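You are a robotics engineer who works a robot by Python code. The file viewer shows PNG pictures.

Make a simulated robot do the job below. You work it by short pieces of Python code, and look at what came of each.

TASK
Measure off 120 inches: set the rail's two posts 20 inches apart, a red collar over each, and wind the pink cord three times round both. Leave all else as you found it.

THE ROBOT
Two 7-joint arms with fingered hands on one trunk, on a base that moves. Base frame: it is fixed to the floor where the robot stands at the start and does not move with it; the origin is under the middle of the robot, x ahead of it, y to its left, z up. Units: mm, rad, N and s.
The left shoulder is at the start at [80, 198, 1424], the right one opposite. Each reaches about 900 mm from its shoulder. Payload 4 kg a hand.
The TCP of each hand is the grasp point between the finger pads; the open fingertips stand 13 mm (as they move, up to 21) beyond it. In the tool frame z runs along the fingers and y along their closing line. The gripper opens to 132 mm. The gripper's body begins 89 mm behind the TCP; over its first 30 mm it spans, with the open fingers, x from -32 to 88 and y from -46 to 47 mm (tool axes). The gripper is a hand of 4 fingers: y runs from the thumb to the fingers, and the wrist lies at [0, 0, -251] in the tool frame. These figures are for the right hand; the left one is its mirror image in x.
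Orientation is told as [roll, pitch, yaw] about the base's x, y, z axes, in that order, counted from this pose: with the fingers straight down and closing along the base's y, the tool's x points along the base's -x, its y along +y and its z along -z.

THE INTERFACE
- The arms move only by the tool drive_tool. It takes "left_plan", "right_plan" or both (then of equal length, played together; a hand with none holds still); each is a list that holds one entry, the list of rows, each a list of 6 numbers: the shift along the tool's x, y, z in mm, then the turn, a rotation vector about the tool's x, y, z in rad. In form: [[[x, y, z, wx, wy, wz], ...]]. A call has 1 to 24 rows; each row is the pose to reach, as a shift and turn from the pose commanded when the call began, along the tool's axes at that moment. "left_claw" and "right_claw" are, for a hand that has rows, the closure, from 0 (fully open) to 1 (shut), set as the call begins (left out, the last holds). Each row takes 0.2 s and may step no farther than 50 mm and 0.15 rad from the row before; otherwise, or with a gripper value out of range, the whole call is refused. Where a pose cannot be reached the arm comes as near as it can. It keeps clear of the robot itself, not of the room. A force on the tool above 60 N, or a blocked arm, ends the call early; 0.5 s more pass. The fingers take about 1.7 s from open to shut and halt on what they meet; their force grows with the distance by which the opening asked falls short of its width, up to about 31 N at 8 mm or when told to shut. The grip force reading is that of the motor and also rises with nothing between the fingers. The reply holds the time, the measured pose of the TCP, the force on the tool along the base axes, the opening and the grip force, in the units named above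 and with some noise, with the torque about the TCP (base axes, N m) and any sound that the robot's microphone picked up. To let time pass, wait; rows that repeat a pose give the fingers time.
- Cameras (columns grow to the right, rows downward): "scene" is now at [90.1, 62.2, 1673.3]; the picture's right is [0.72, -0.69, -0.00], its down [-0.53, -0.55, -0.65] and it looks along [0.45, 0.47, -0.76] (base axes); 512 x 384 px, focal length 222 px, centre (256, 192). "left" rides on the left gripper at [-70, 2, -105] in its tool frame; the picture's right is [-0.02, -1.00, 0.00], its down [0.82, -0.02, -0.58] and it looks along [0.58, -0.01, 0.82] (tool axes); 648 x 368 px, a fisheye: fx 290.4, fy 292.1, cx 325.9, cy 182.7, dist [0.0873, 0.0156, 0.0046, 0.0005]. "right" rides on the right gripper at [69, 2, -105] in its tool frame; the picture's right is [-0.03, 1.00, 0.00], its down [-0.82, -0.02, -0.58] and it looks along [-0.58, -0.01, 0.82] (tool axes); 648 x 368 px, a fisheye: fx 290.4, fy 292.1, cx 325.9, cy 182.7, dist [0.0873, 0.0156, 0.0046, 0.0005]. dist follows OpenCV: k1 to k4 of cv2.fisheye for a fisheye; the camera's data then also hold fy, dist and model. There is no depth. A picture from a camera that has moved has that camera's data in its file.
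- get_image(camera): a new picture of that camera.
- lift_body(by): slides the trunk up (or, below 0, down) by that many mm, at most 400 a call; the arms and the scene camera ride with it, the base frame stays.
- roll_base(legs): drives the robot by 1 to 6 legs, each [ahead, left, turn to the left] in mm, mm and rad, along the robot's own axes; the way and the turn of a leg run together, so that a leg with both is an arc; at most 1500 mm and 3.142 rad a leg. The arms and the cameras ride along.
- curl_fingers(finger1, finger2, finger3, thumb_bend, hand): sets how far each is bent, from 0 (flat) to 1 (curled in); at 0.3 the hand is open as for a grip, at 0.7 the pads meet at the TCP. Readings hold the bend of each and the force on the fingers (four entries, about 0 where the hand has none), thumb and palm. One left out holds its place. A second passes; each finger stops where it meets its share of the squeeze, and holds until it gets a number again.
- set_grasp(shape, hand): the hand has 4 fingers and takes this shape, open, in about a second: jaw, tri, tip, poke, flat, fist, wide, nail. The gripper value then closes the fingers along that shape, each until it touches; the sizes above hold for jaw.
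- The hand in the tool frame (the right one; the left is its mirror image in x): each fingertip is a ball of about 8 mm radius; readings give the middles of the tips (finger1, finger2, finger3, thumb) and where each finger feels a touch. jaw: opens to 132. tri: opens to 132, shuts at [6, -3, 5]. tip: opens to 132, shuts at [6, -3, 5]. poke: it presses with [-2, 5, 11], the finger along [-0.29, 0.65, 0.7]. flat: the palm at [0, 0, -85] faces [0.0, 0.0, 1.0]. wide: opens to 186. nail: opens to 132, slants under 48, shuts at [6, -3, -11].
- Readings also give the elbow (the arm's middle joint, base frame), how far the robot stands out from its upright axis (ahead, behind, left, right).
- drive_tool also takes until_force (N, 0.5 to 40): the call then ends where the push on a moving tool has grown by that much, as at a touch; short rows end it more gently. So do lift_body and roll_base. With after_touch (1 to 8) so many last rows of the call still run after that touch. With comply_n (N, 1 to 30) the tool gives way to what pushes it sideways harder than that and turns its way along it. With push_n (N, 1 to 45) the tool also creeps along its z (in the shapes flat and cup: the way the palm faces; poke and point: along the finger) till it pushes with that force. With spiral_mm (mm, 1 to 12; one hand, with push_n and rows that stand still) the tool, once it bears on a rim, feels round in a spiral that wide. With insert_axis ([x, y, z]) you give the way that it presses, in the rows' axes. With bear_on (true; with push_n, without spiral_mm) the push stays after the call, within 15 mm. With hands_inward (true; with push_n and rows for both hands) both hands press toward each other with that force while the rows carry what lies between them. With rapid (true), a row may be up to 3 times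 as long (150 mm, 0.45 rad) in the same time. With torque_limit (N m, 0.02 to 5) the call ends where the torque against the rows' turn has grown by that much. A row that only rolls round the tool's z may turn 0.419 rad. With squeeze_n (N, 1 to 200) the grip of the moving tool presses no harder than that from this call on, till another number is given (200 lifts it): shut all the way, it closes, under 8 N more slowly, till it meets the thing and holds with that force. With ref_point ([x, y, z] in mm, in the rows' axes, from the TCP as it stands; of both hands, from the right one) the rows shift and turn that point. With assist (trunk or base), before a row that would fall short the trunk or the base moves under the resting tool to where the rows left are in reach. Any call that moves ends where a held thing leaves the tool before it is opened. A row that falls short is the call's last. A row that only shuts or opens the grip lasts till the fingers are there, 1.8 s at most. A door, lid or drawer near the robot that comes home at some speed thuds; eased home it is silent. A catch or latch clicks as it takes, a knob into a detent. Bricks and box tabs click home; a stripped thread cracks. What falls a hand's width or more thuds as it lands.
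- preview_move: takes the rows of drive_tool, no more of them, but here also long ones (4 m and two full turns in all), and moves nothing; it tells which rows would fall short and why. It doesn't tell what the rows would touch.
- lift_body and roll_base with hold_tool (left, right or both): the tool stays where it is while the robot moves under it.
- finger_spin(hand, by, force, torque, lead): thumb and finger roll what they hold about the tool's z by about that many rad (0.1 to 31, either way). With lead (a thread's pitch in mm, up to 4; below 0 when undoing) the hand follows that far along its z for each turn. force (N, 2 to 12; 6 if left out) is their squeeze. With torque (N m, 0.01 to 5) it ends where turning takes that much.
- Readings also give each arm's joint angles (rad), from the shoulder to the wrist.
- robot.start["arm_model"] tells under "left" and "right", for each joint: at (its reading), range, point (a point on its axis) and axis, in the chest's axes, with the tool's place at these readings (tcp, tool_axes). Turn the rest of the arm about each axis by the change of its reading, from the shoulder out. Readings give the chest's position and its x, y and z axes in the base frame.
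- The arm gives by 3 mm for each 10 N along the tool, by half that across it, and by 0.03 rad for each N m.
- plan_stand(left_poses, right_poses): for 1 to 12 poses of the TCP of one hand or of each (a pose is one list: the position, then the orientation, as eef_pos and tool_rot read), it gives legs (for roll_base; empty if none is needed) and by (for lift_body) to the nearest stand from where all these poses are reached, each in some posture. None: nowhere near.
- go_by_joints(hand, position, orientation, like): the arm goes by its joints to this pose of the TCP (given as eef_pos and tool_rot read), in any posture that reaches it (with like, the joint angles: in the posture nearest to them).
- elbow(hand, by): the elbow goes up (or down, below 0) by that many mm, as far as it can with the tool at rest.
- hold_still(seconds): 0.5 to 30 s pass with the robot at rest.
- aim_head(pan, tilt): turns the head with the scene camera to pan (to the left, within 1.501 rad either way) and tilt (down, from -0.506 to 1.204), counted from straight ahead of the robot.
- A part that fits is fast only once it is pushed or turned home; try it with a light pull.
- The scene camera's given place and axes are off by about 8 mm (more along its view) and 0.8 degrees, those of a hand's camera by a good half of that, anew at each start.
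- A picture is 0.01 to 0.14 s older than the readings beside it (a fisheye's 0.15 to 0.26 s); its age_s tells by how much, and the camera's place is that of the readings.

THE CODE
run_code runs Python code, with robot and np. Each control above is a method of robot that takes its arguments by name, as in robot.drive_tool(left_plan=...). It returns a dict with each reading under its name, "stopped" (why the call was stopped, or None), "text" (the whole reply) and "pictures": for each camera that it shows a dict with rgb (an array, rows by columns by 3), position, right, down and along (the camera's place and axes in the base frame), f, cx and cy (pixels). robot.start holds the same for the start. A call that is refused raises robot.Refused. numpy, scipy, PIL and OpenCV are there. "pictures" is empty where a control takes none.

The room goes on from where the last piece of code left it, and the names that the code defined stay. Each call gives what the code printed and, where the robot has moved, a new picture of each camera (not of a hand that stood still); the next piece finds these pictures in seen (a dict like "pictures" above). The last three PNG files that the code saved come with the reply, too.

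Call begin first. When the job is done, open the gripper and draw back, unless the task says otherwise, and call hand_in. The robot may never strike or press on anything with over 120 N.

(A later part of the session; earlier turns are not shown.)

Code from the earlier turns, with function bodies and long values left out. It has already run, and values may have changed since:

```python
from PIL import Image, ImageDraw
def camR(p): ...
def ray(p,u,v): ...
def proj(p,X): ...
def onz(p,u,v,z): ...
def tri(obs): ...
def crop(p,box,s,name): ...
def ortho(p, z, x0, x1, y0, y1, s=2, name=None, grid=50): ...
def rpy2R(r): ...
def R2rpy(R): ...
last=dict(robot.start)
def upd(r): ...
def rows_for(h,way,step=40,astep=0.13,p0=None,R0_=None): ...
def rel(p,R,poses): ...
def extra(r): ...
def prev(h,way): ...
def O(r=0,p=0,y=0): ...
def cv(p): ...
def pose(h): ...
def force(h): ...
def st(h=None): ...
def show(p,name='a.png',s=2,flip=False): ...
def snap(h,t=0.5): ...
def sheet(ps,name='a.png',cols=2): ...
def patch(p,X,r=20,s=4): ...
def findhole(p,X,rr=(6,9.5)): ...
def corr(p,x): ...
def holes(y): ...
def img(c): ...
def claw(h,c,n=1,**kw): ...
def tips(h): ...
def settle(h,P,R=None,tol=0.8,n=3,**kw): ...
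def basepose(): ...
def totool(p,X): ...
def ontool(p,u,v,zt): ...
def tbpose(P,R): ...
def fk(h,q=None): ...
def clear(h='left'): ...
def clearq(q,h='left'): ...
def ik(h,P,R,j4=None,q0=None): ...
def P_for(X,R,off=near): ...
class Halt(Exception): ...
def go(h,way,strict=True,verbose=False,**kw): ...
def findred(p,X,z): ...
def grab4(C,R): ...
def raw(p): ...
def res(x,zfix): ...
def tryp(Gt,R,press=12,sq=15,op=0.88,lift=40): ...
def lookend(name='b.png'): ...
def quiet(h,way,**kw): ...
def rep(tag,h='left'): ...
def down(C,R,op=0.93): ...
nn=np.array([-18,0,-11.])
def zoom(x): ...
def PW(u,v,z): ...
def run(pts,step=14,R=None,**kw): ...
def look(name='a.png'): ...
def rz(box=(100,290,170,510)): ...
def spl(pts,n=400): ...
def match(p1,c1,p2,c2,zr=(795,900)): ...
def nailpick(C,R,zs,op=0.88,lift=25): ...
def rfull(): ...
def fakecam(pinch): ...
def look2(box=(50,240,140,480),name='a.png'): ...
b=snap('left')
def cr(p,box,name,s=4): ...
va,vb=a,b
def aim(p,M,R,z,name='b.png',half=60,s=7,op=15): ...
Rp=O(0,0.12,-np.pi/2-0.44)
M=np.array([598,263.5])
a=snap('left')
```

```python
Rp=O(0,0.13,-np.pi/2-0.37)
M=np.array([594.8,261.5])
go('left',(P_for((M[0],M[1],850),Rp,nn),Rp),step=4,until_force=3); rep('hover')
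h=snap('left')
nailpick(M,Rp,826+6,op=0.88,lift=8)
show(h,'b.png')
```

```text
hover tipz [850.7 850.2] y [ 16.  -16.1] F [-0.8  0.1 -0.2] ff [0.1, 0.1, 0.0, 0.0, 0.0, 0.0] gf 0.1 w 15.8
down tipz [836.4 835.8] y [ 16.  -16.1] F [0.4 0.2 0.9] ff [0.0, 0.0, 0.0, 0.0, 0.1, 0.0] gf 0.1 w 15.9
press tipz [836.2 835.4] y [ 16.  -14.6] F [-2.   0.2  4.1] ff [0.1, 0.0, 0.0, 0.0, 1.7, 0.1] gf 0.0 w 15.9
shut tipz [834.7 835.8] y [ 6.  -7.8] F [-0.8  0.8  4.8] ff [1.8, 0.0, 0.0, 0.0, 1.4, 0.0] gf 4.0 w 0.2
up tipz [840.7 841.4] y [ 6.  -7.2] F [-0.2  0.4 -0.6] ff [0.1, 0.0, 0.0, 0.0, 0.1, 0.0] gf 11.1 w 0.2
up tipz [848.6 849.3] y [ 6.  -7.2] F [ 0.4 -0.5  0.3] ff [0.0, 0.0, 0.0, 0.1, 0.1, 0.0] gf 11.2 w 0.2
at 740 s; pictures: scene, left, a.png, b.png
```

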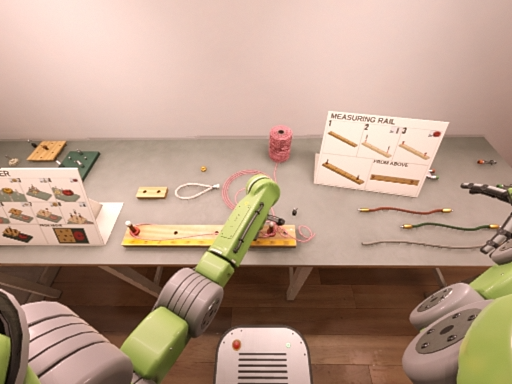

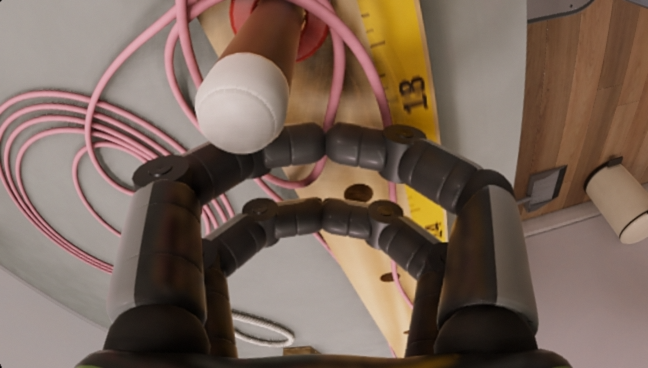

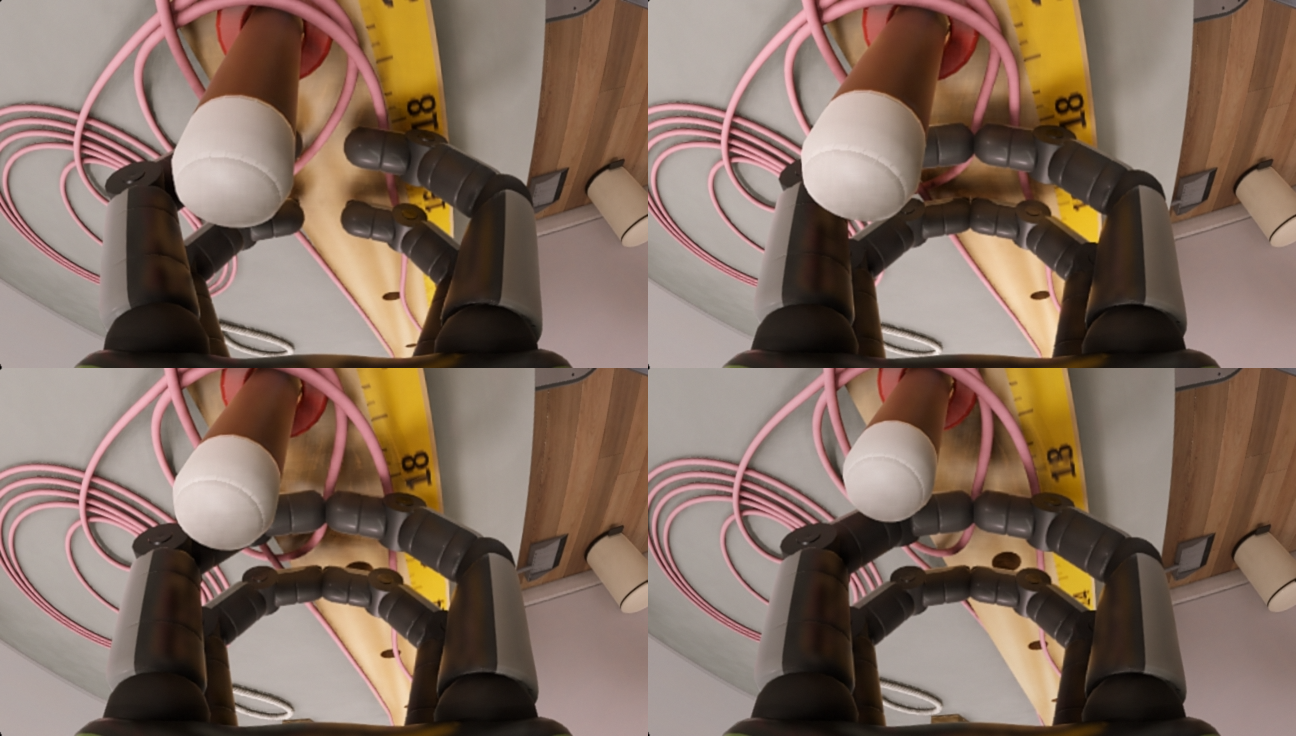

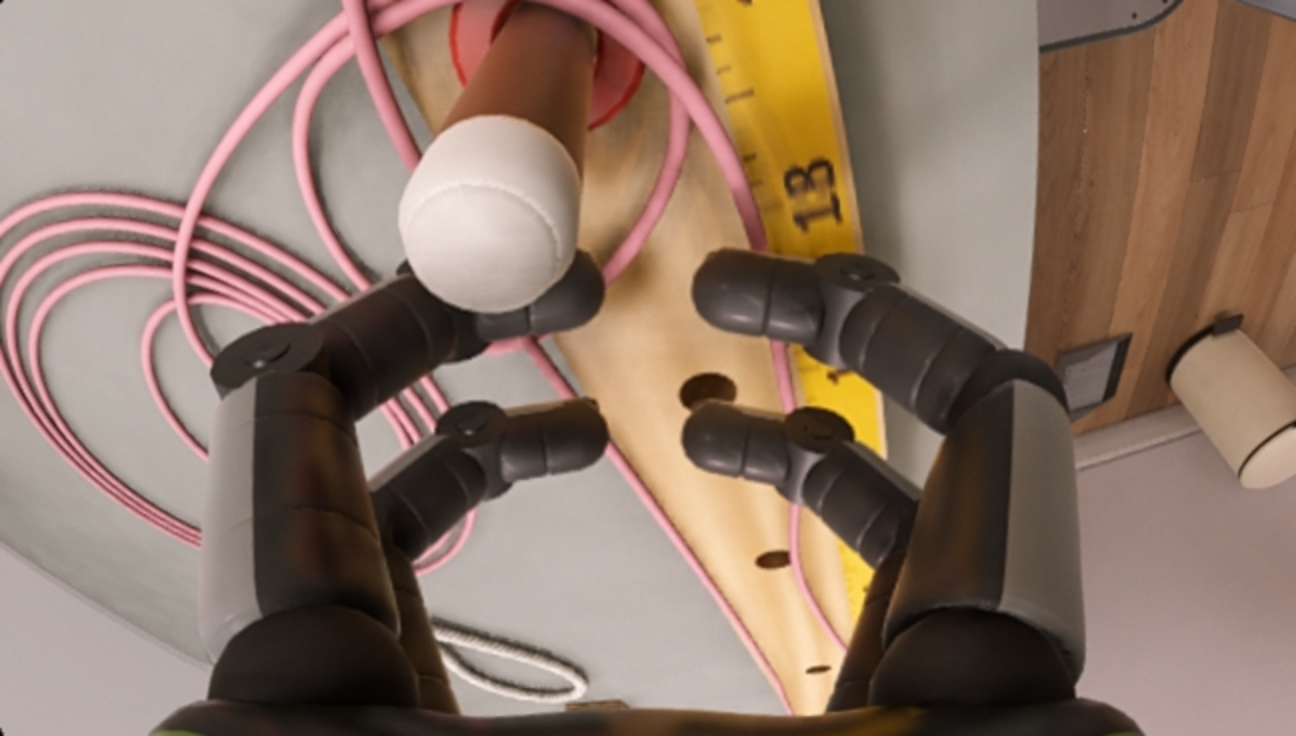

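```python
go('right',(np.array([600,-40,960.]),O(0,-0.35,1.4)),step=30)
Rq=O(0,0.13,-np.pi/2-0.2)
run([(594,320,850)],step=8,R=Rq)
l,s=look2((70,230,160,442))
```

```text
at [593. 322. 850.] F [0.4 0.6 1.4] T [0.01, 0.0, 0.0] wall 15s None []
at 745 s; pictures: scene, right, left, a.png
```

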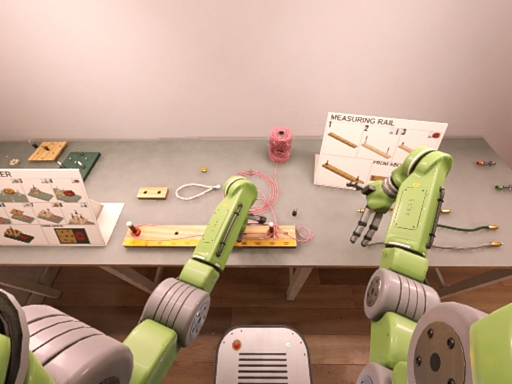

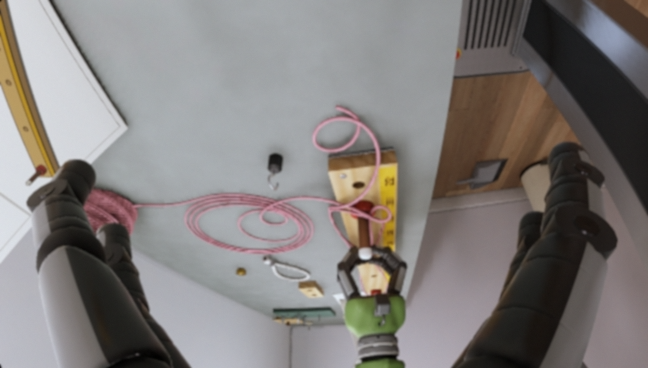

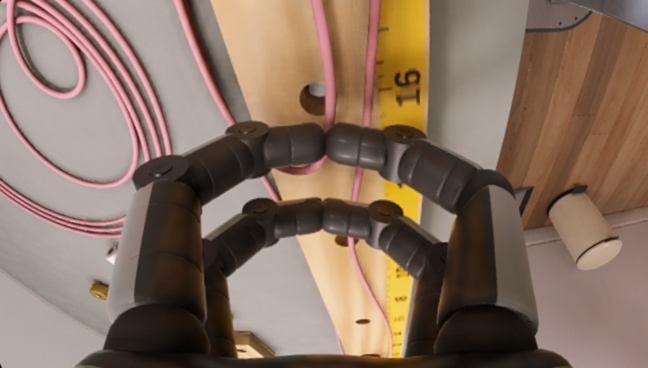

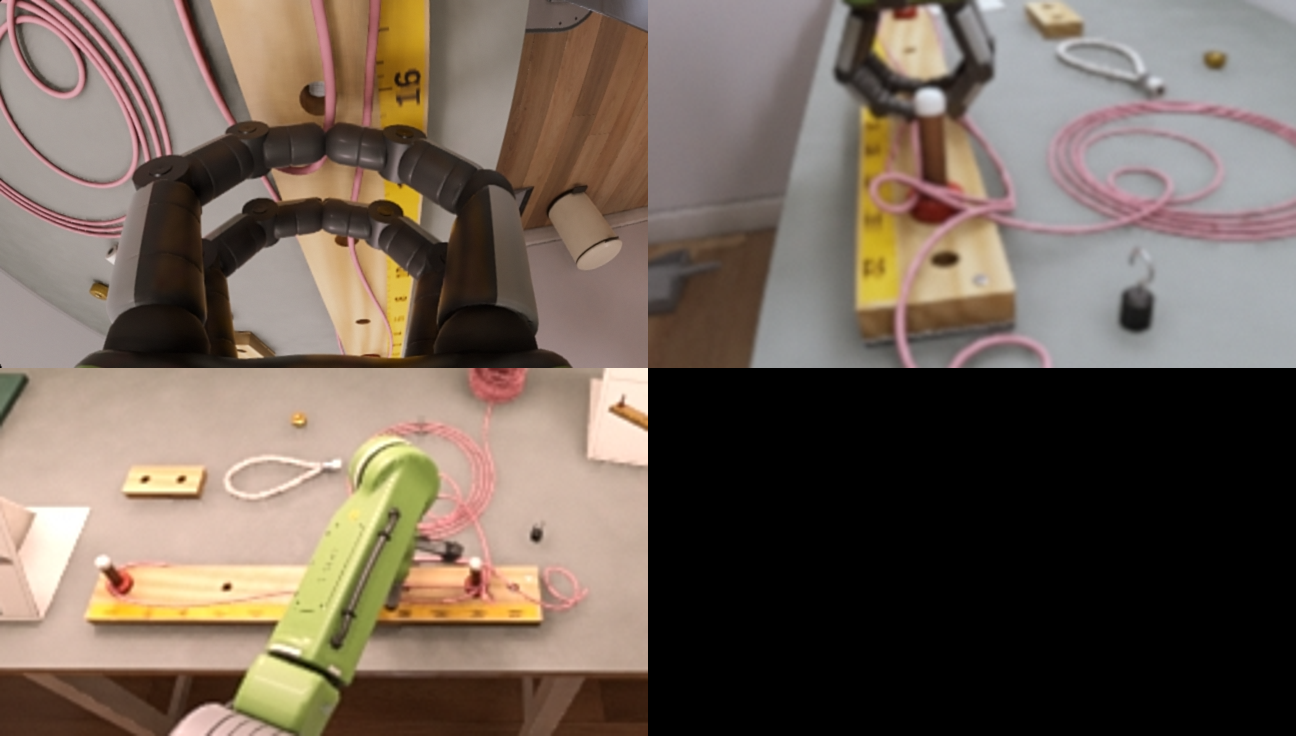

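```python
run([(596,365,848)],step=6,R=Rq)
l,s=look2((70,230,160,442))
Image.fromarray(rz((100,210,190,384))).resize((1296,736),Image.BICUBIC).save('b.png')
```

```text
at [597. 364. 849.] F [-0.5  0.1 -0.5] T [-0.03, 0.0, 0.0] wall 12s None []
at 748 s; pictures: scene, left, a.png, b.png
```

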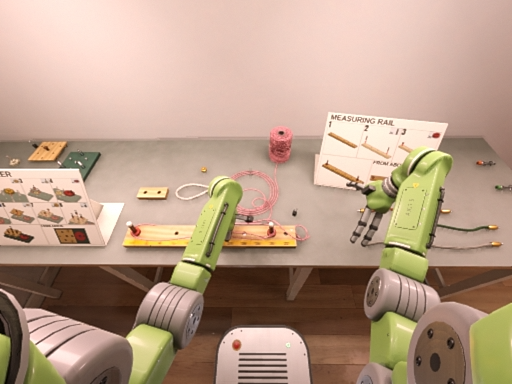

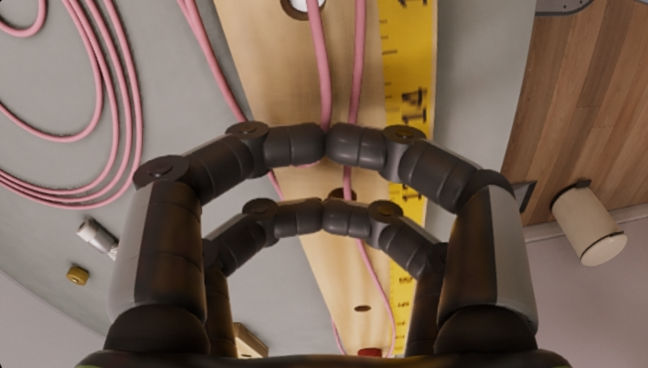

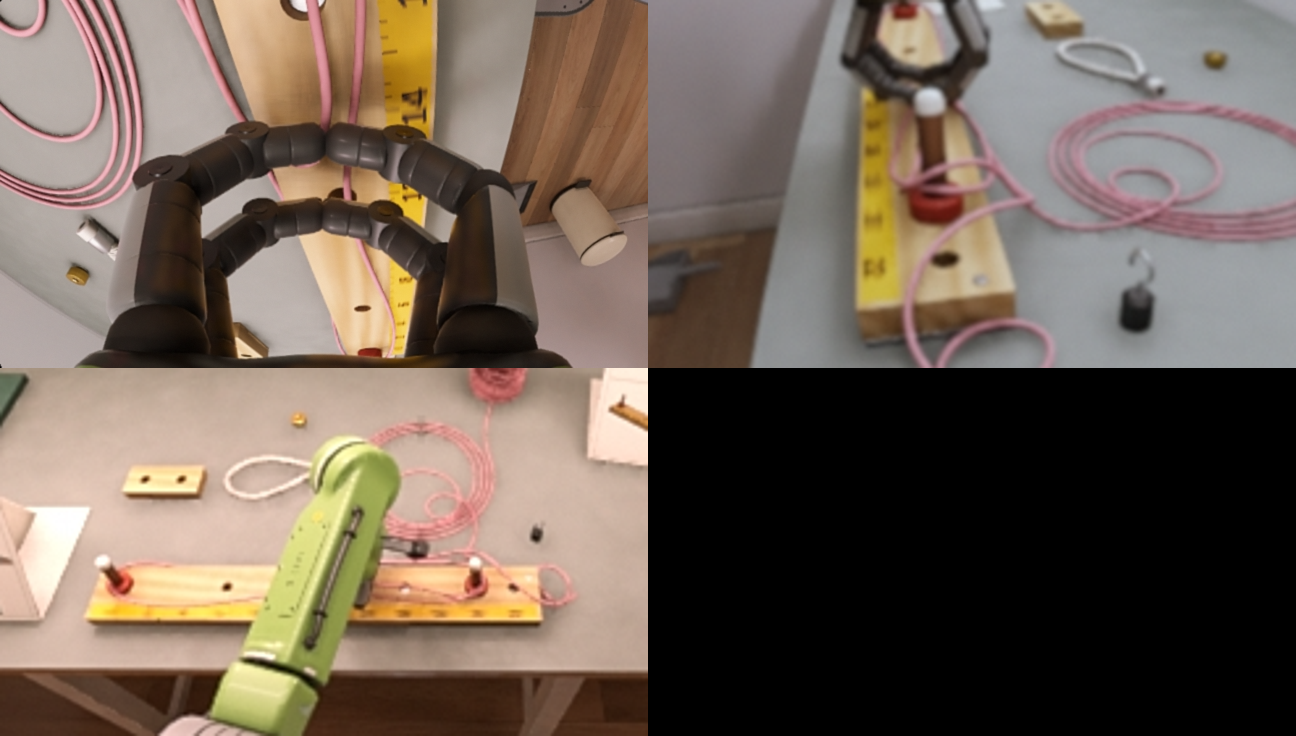

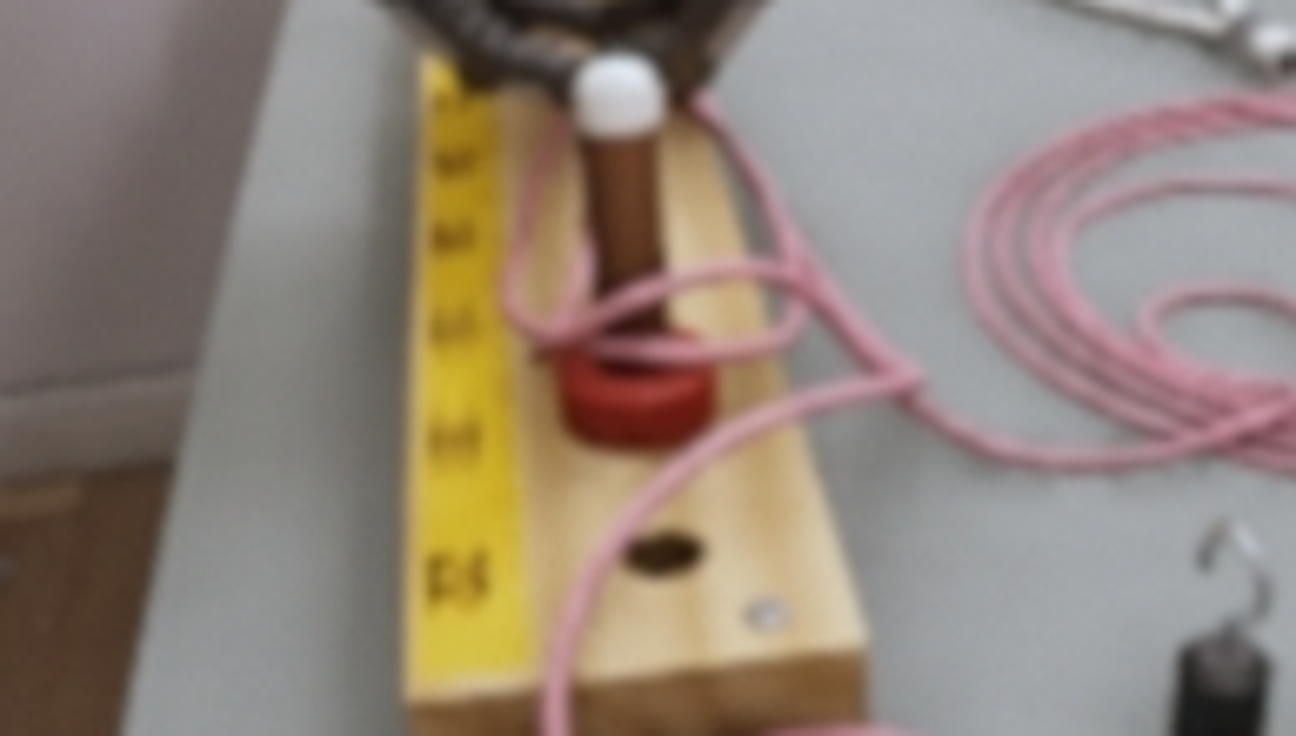

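```python
run([(594,400,846)],step=6,R=Rq)
l,s=look2((70,230,160,442))
Image.fromarray(rz((100,210,190,384))).resize((1296,736),Image.BICUBIC).save('b.png')
```

```text
at [593. 399. 846.] F [-0.6 -0.1 -0.1] T [0.01, -0.01, -0.02] wall 11s None []
at 750 s; pictures: scene, left, a.png, b.png
```

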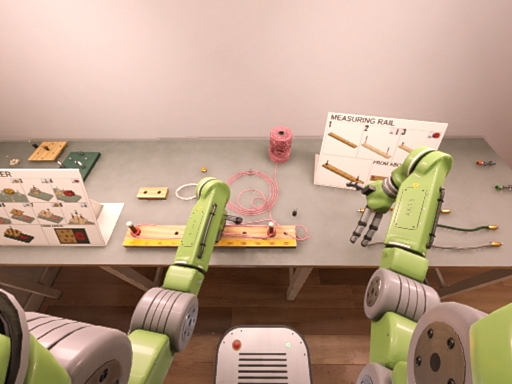

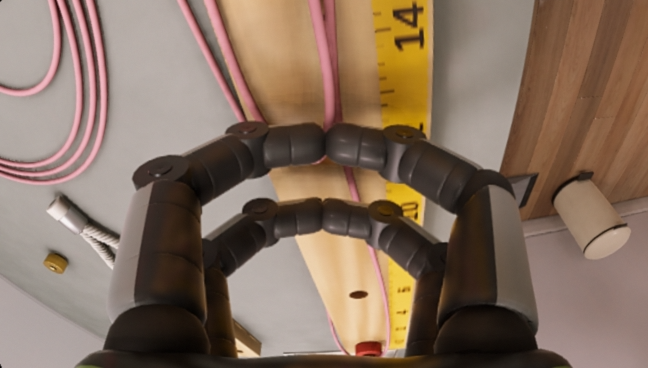

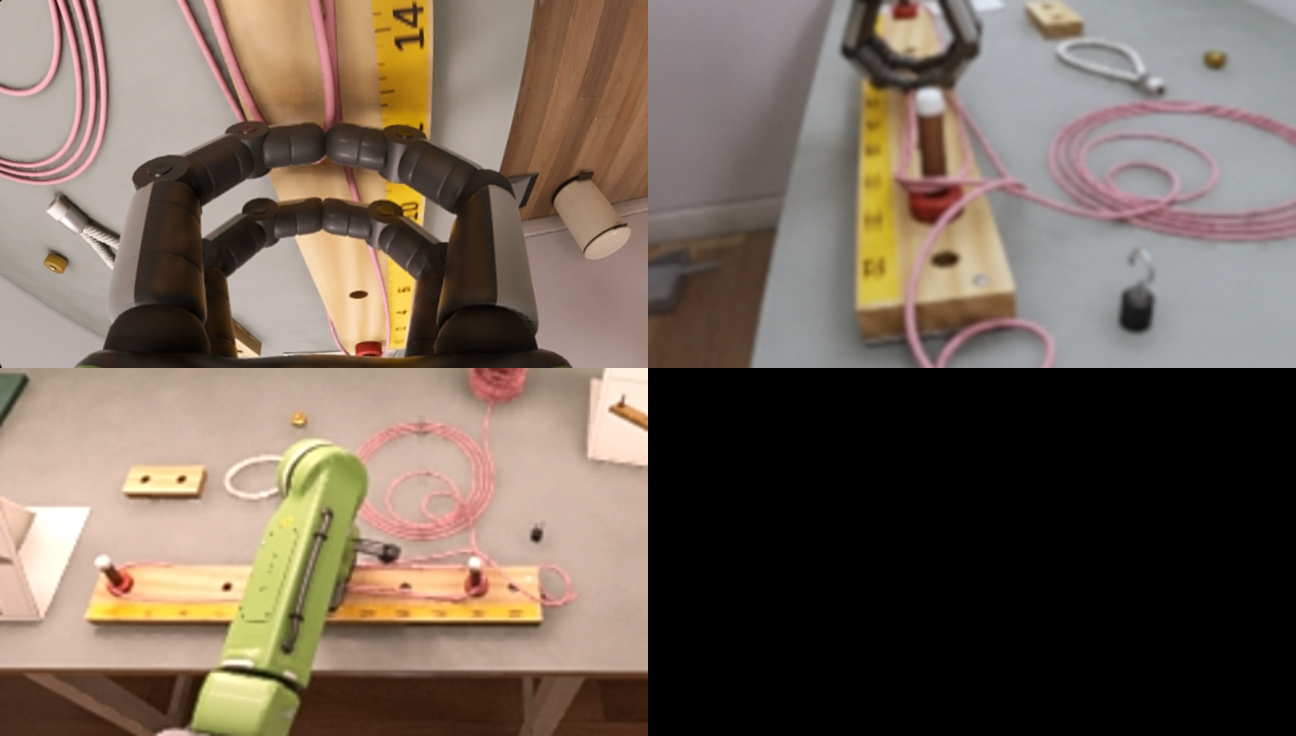

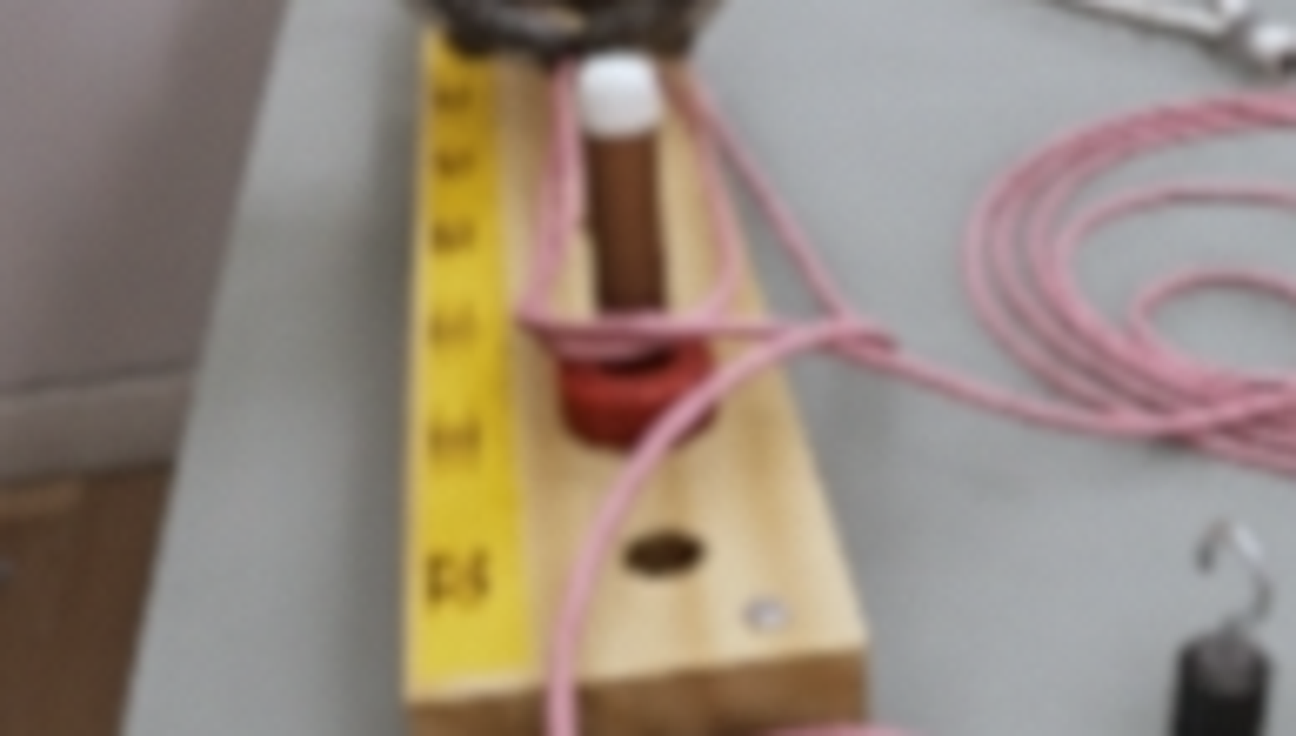

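```python
run([(612,385,840)],step=5,R=Rq)
claw('left',0.85,n=4)
a=snap('left',1.0)
p,R=pose('left')
go('left',(p+[0,0,40],None),step=8)
b=snap('left')
go('left',(np.array([610,290,950.]),O(0,-0.45,-np.pi/2)),step=25,claw=0.0)
c=snap('left')
sheet([a,b,c,rz((70,230,160,442))]); ortho(c,828,530,730,130,470,s=4,name='b.png',grid=20)
```

```text
at [612. 384. 838.] F [-0.   0.5 -0.3] T [0.01, 0.02, 0.01] wall 10s None []
left T pos [611.6 293.7 952.5] rot [ 0.    -0.444 -1.561] F [-0.2 -0.1 -0.8] w 131.2 gf 0.1 ff [0.1, 0.0, 0.1, 0.1, 0.0, 0.0]
  err 4.7 mm 0.011 rad ["left joints allow a turn about the tool's z of: [4.538, -2.094]", 'stops so far: 2']
at 758 s; pictures: scene, left, a.png, b.png
```

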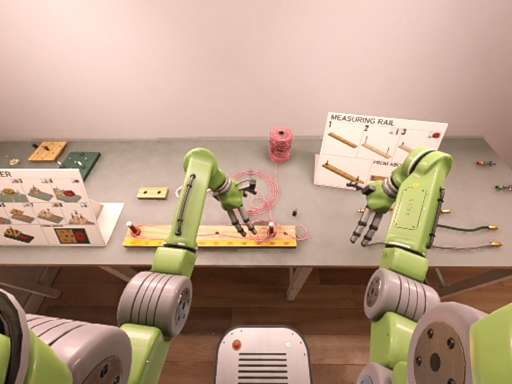

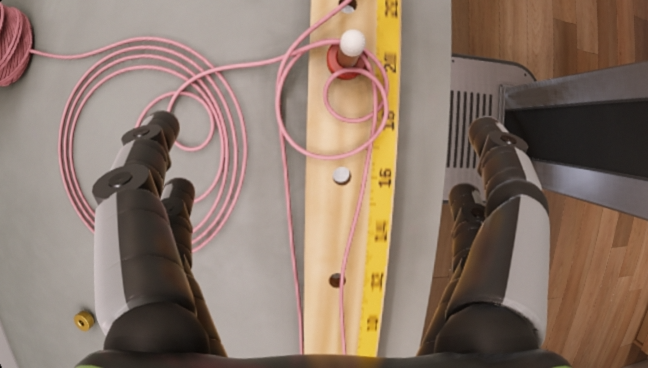

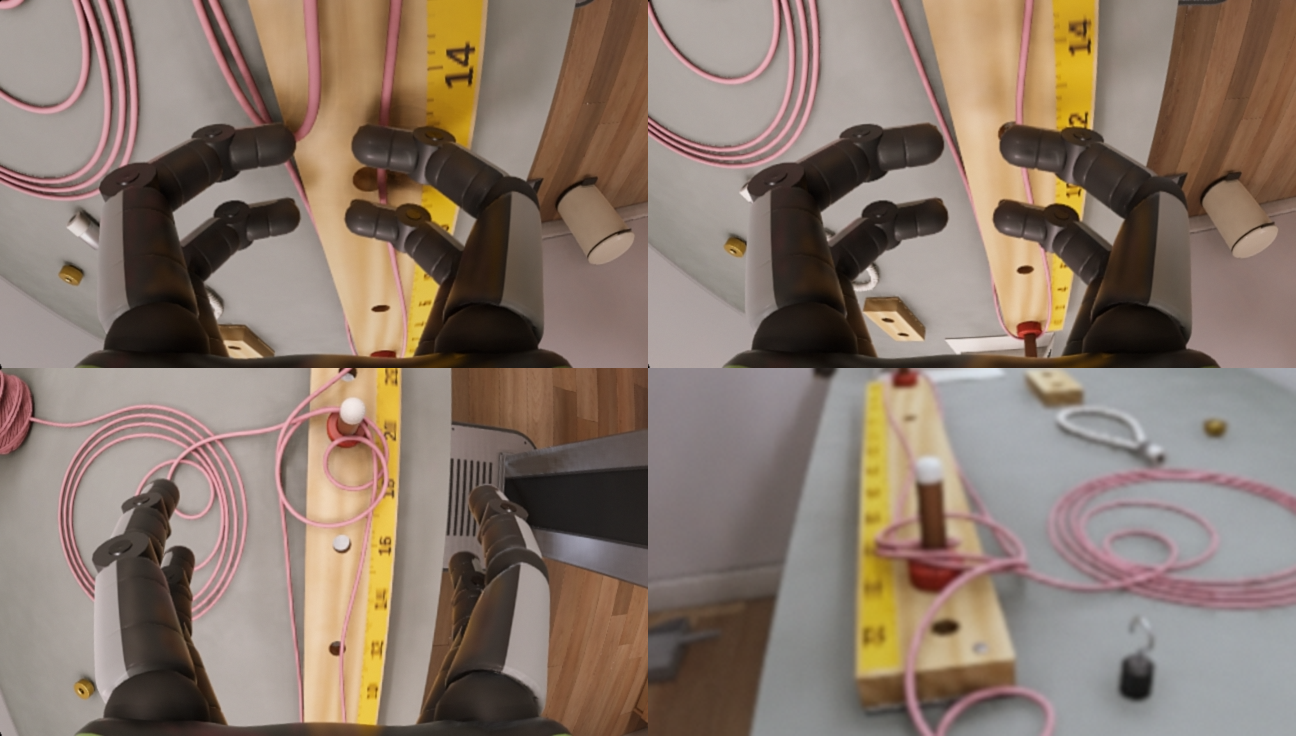

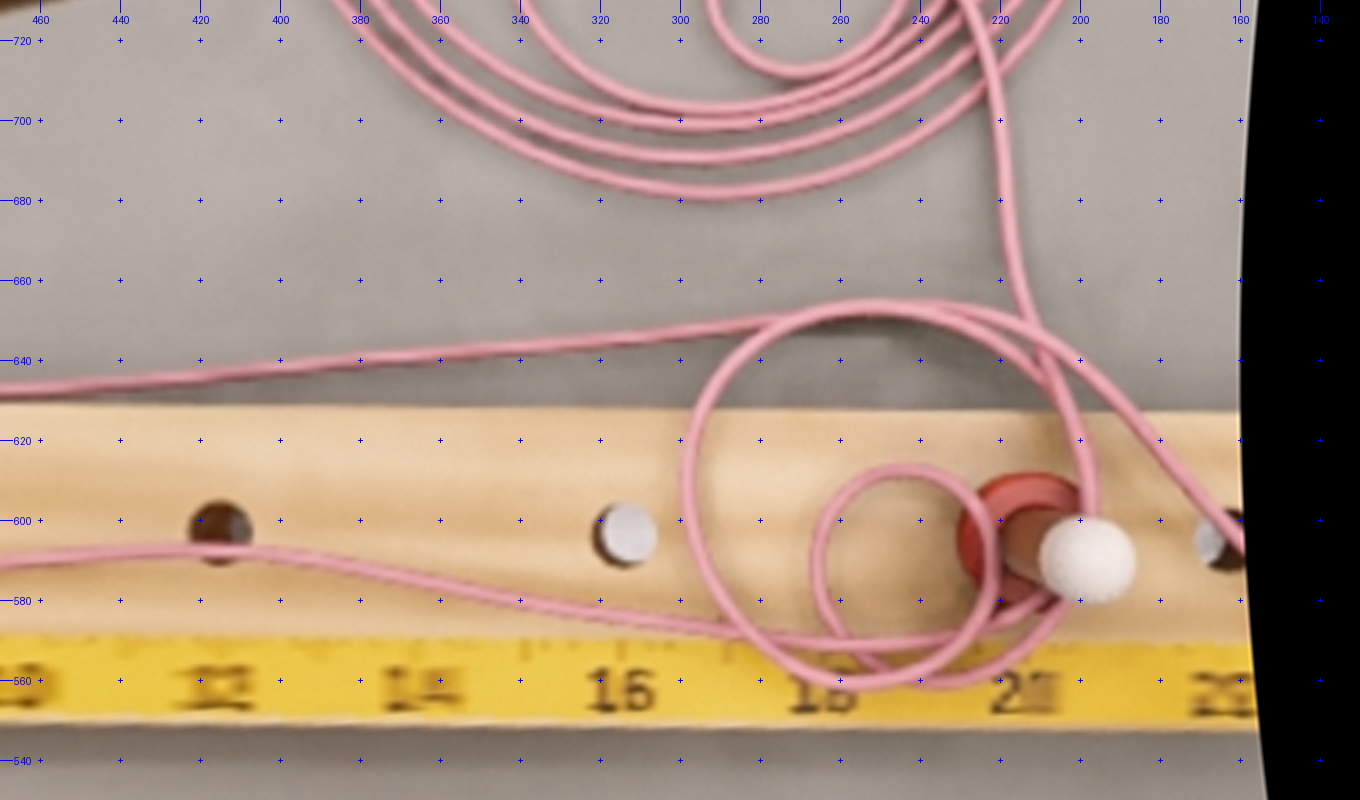

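```python
vc=c
go('left',(np.array([610,250,945.]),O(0,0.1,-np.pi/2)),step=25)
vd=snap('left')
go('left',(np.array([600,255,945.]),O(0,0.0,-np.pi/2+1.2)),step=25)
ve=snap('left')
for p,n in ((vc,'a.png'),(vd,'b.png'),(ve,'c.png')):
    ortho(p,835,540,680,170,330,s=6,name=n,grid=20); print(p['position'])
```

```text
[ 613.375  277.306 1080.26 ]
[ 609.688  165.565 1044.63 ]
[ 666.006  228.357 1053.721]
at 763 s; pictures: scene, left, a.png, b.png, c.png
```

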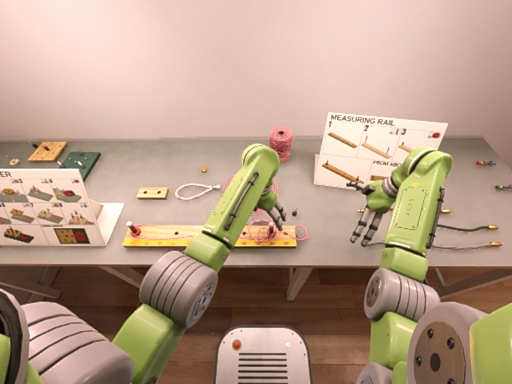

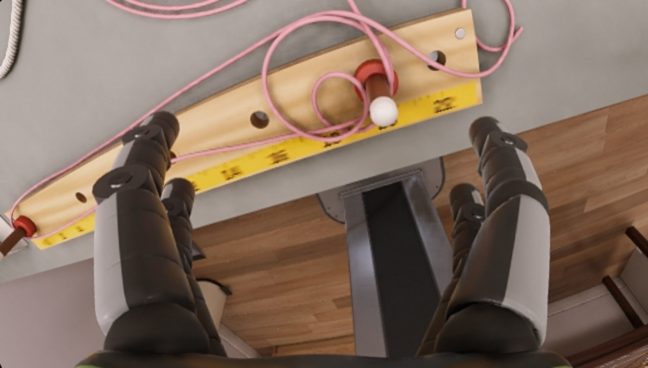

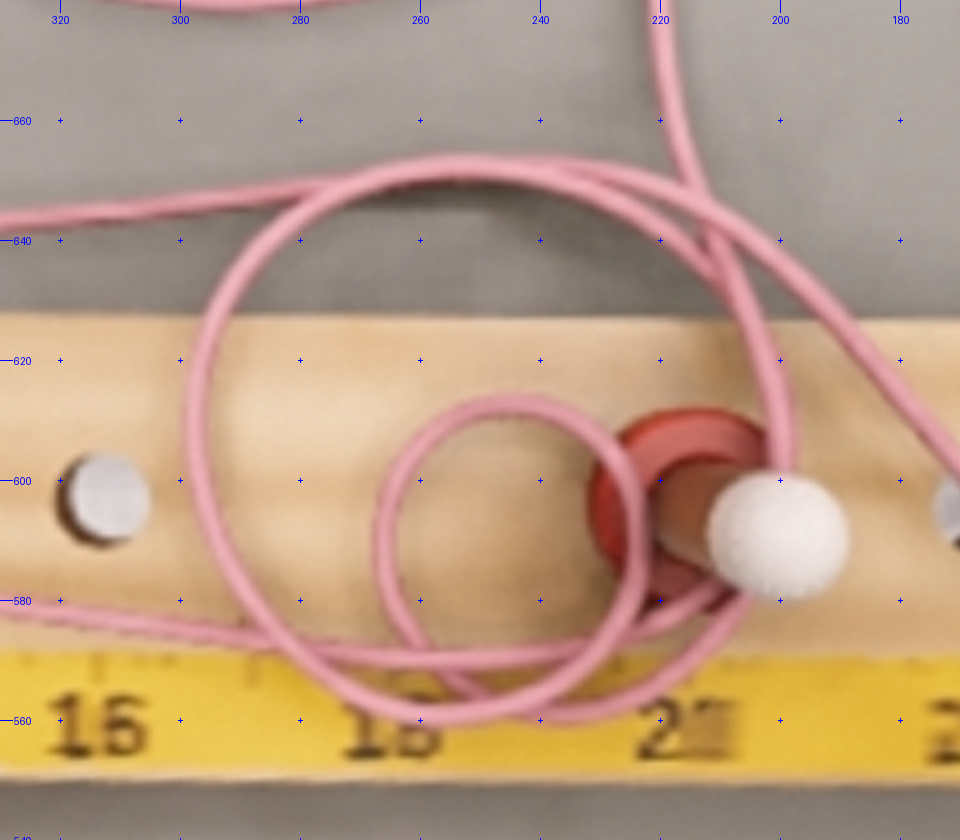

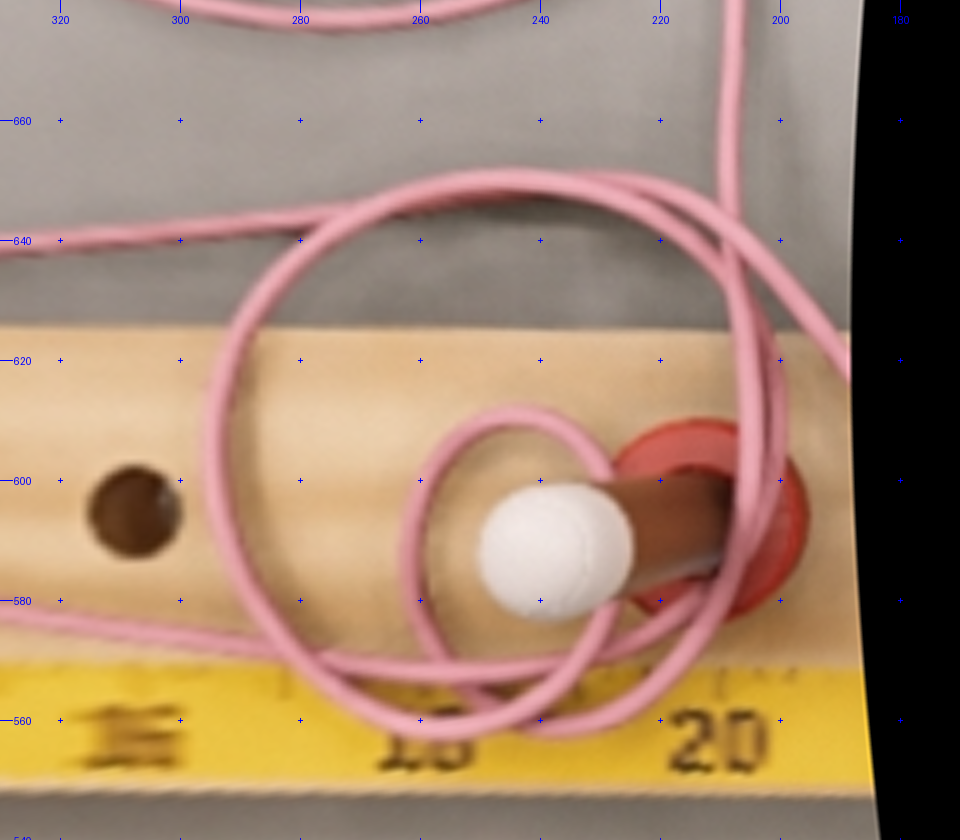

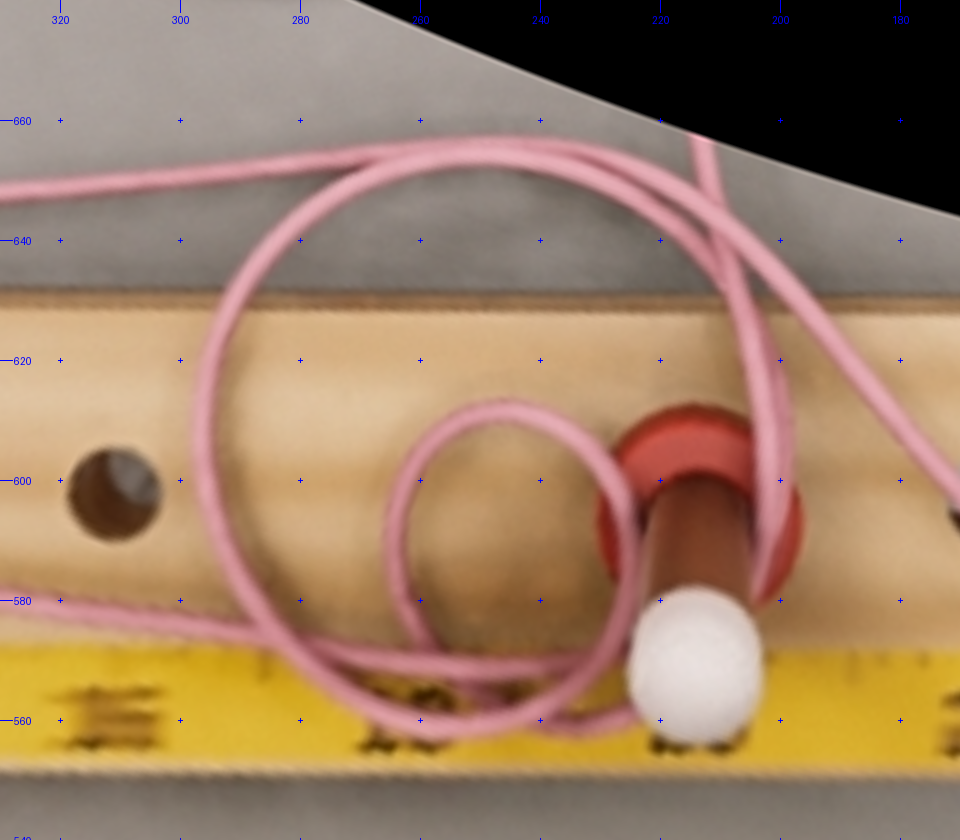

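```python
Rp=O(0,0.14,-np.pi/2+0.28)
M=np.array([609,254.])
go('left',(P_for((M[0],M[1],935),Rp,nn),Rp),step=20,claw=0.88,squeeze_n=25)
go('left',(P_for((M[0],M[1],872),Rp,nn),Rp),step=8,until_force=4)
print(tips('left').round(1))
a=snap('left'); aim(a,M,Rp,830)
```

```text
[[625.2 258.3 871.2]
 [615.7 293.  876.7]
 [584.8 283.2 876.6]
 [593.9 248.4 871.3]]
at 769 s; pictures: scene, left, b.png
```

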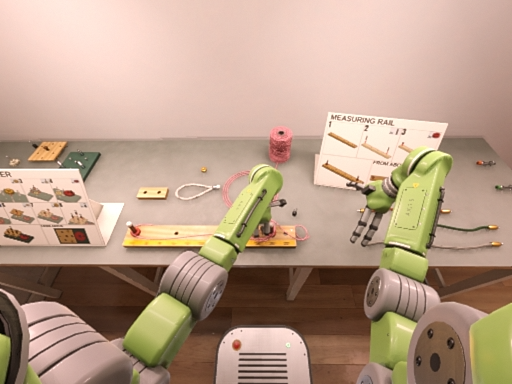

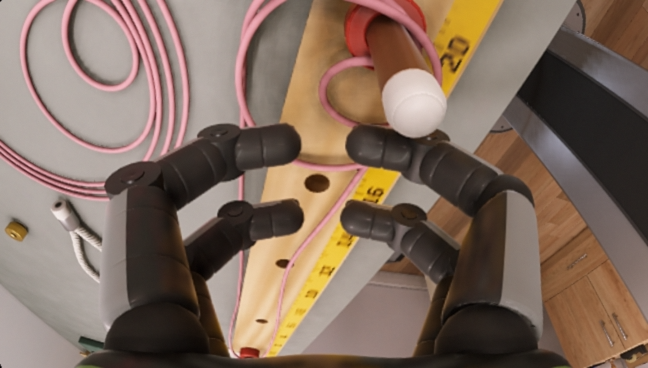

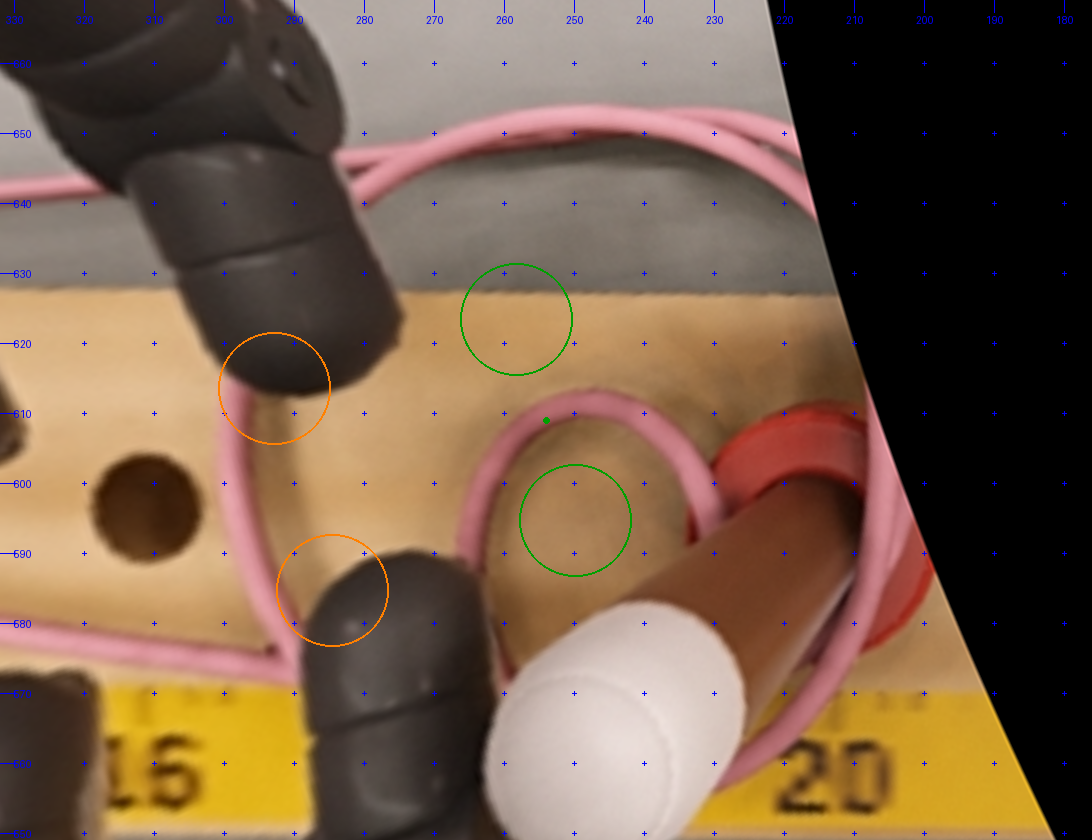

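```python
M=np.array([607.5,253.])
go('left',(P_for((M[0],M[1],850),Rp,nn),Rp),step=4,until_force=3); rep('hover')
nailpick(M,Rp,826+6,op=0.88,lift=8)
```

```text
hover tipz [850.5 850.3] y [ 16.3 -16.5] F [0.2 0.5 0.3] ff [0.0, 0.0, 0.0, 0.0, 0.1, 0.0] gf 0.1 w 15.6
down tipz [834.9 834.7] y [ 16.3 -16.5] F [-0.9 -0.3  0.3] ff [0.0, 0.0, 0.1, 0.1, 0.1, 0.0] gf 0.0 w 15.6
press tipz [834.5 834.2] y [ 16.3 -15.8] F [ 0.1 -1.2  4.4] ff [1.4, 0.0, 0.1, 0.0, 2.2, 0.0] gf 0.0 w 15.9
shut tipz [833.6 833.3] y [ 7.6 -9.6] F [-0.8  0.7  4.8] ff [2.5, 0.0, 0.0, 0.0, 2.7, 0.0] gf 4.8 w 0.0
up tipz [840.9 842.7] y [ 5.4 -7. ] F [-0.6 -0.3  0.4] ff [0.0, 0.0, 0.0, 0.0, 0.1, 0.1] gf 11.3 w 0.0
up tipz [850.1 850.9] y [ 5.4 -8.2] F [-1.2 -0.8  0.1] ff [0.0, 0.1, 0.1, 0.0, 0.0, 0.0] gf 10.8 w 0.0
at 783 s; pictures: scene, left, a.png
```

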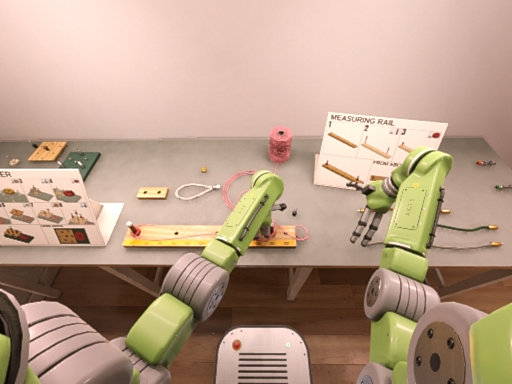

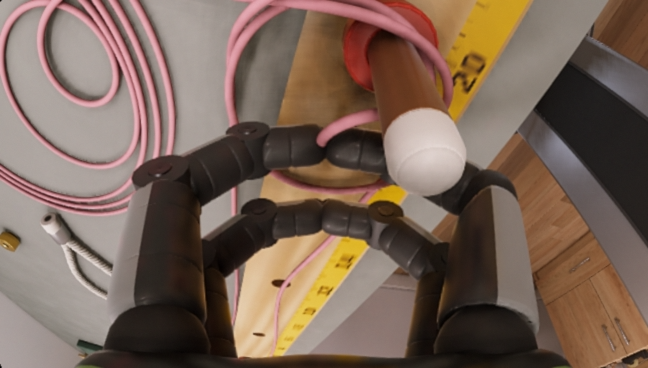

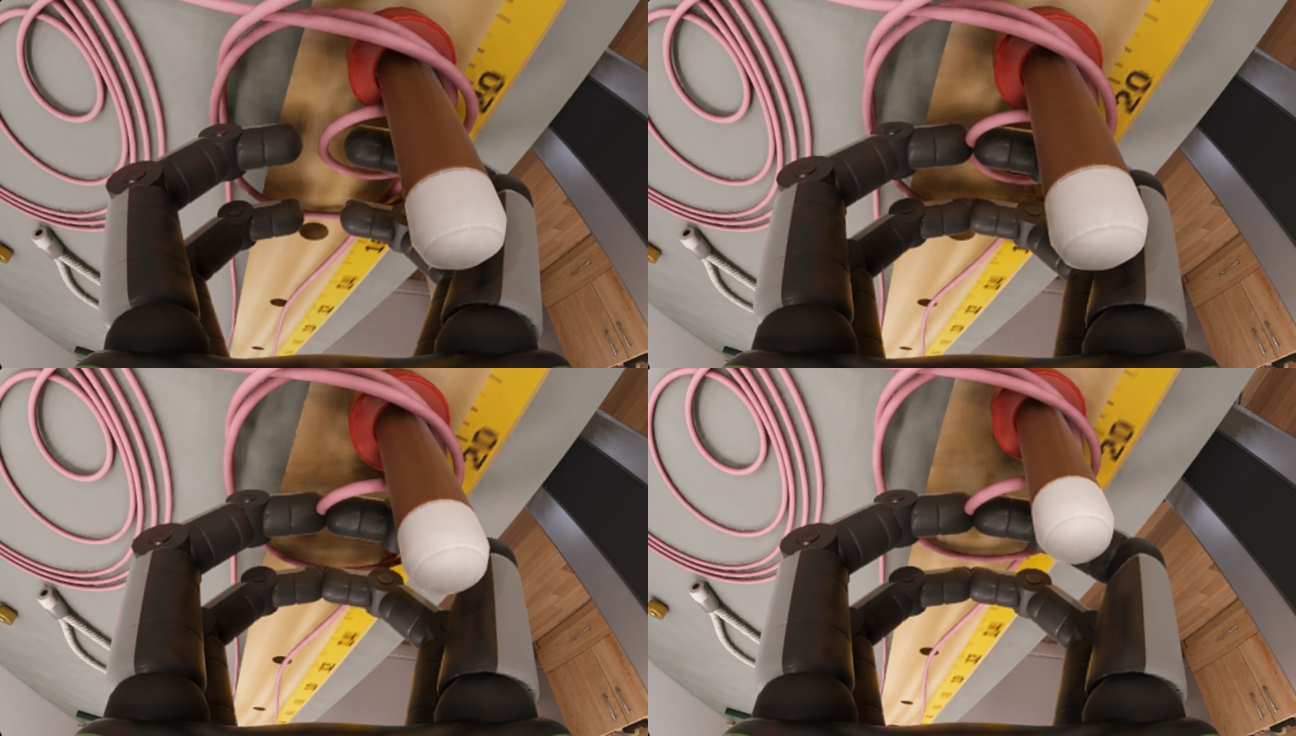

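```python
run([(605,275,862),(603,330,866)],step=6,R=Rp)
l,s=look2((70,230,160,442))
show(l,'b.png')
print([l for l in last['text'].split('\n') if 'allow' in l])
```

```text
at [601. 327. 867.] F [-0.7  0.   0.6] T [-0.01, 0.05, 0.01] wall 21s None []
[]
at 787 s; pictures: scene, left, a.png, b.png
```

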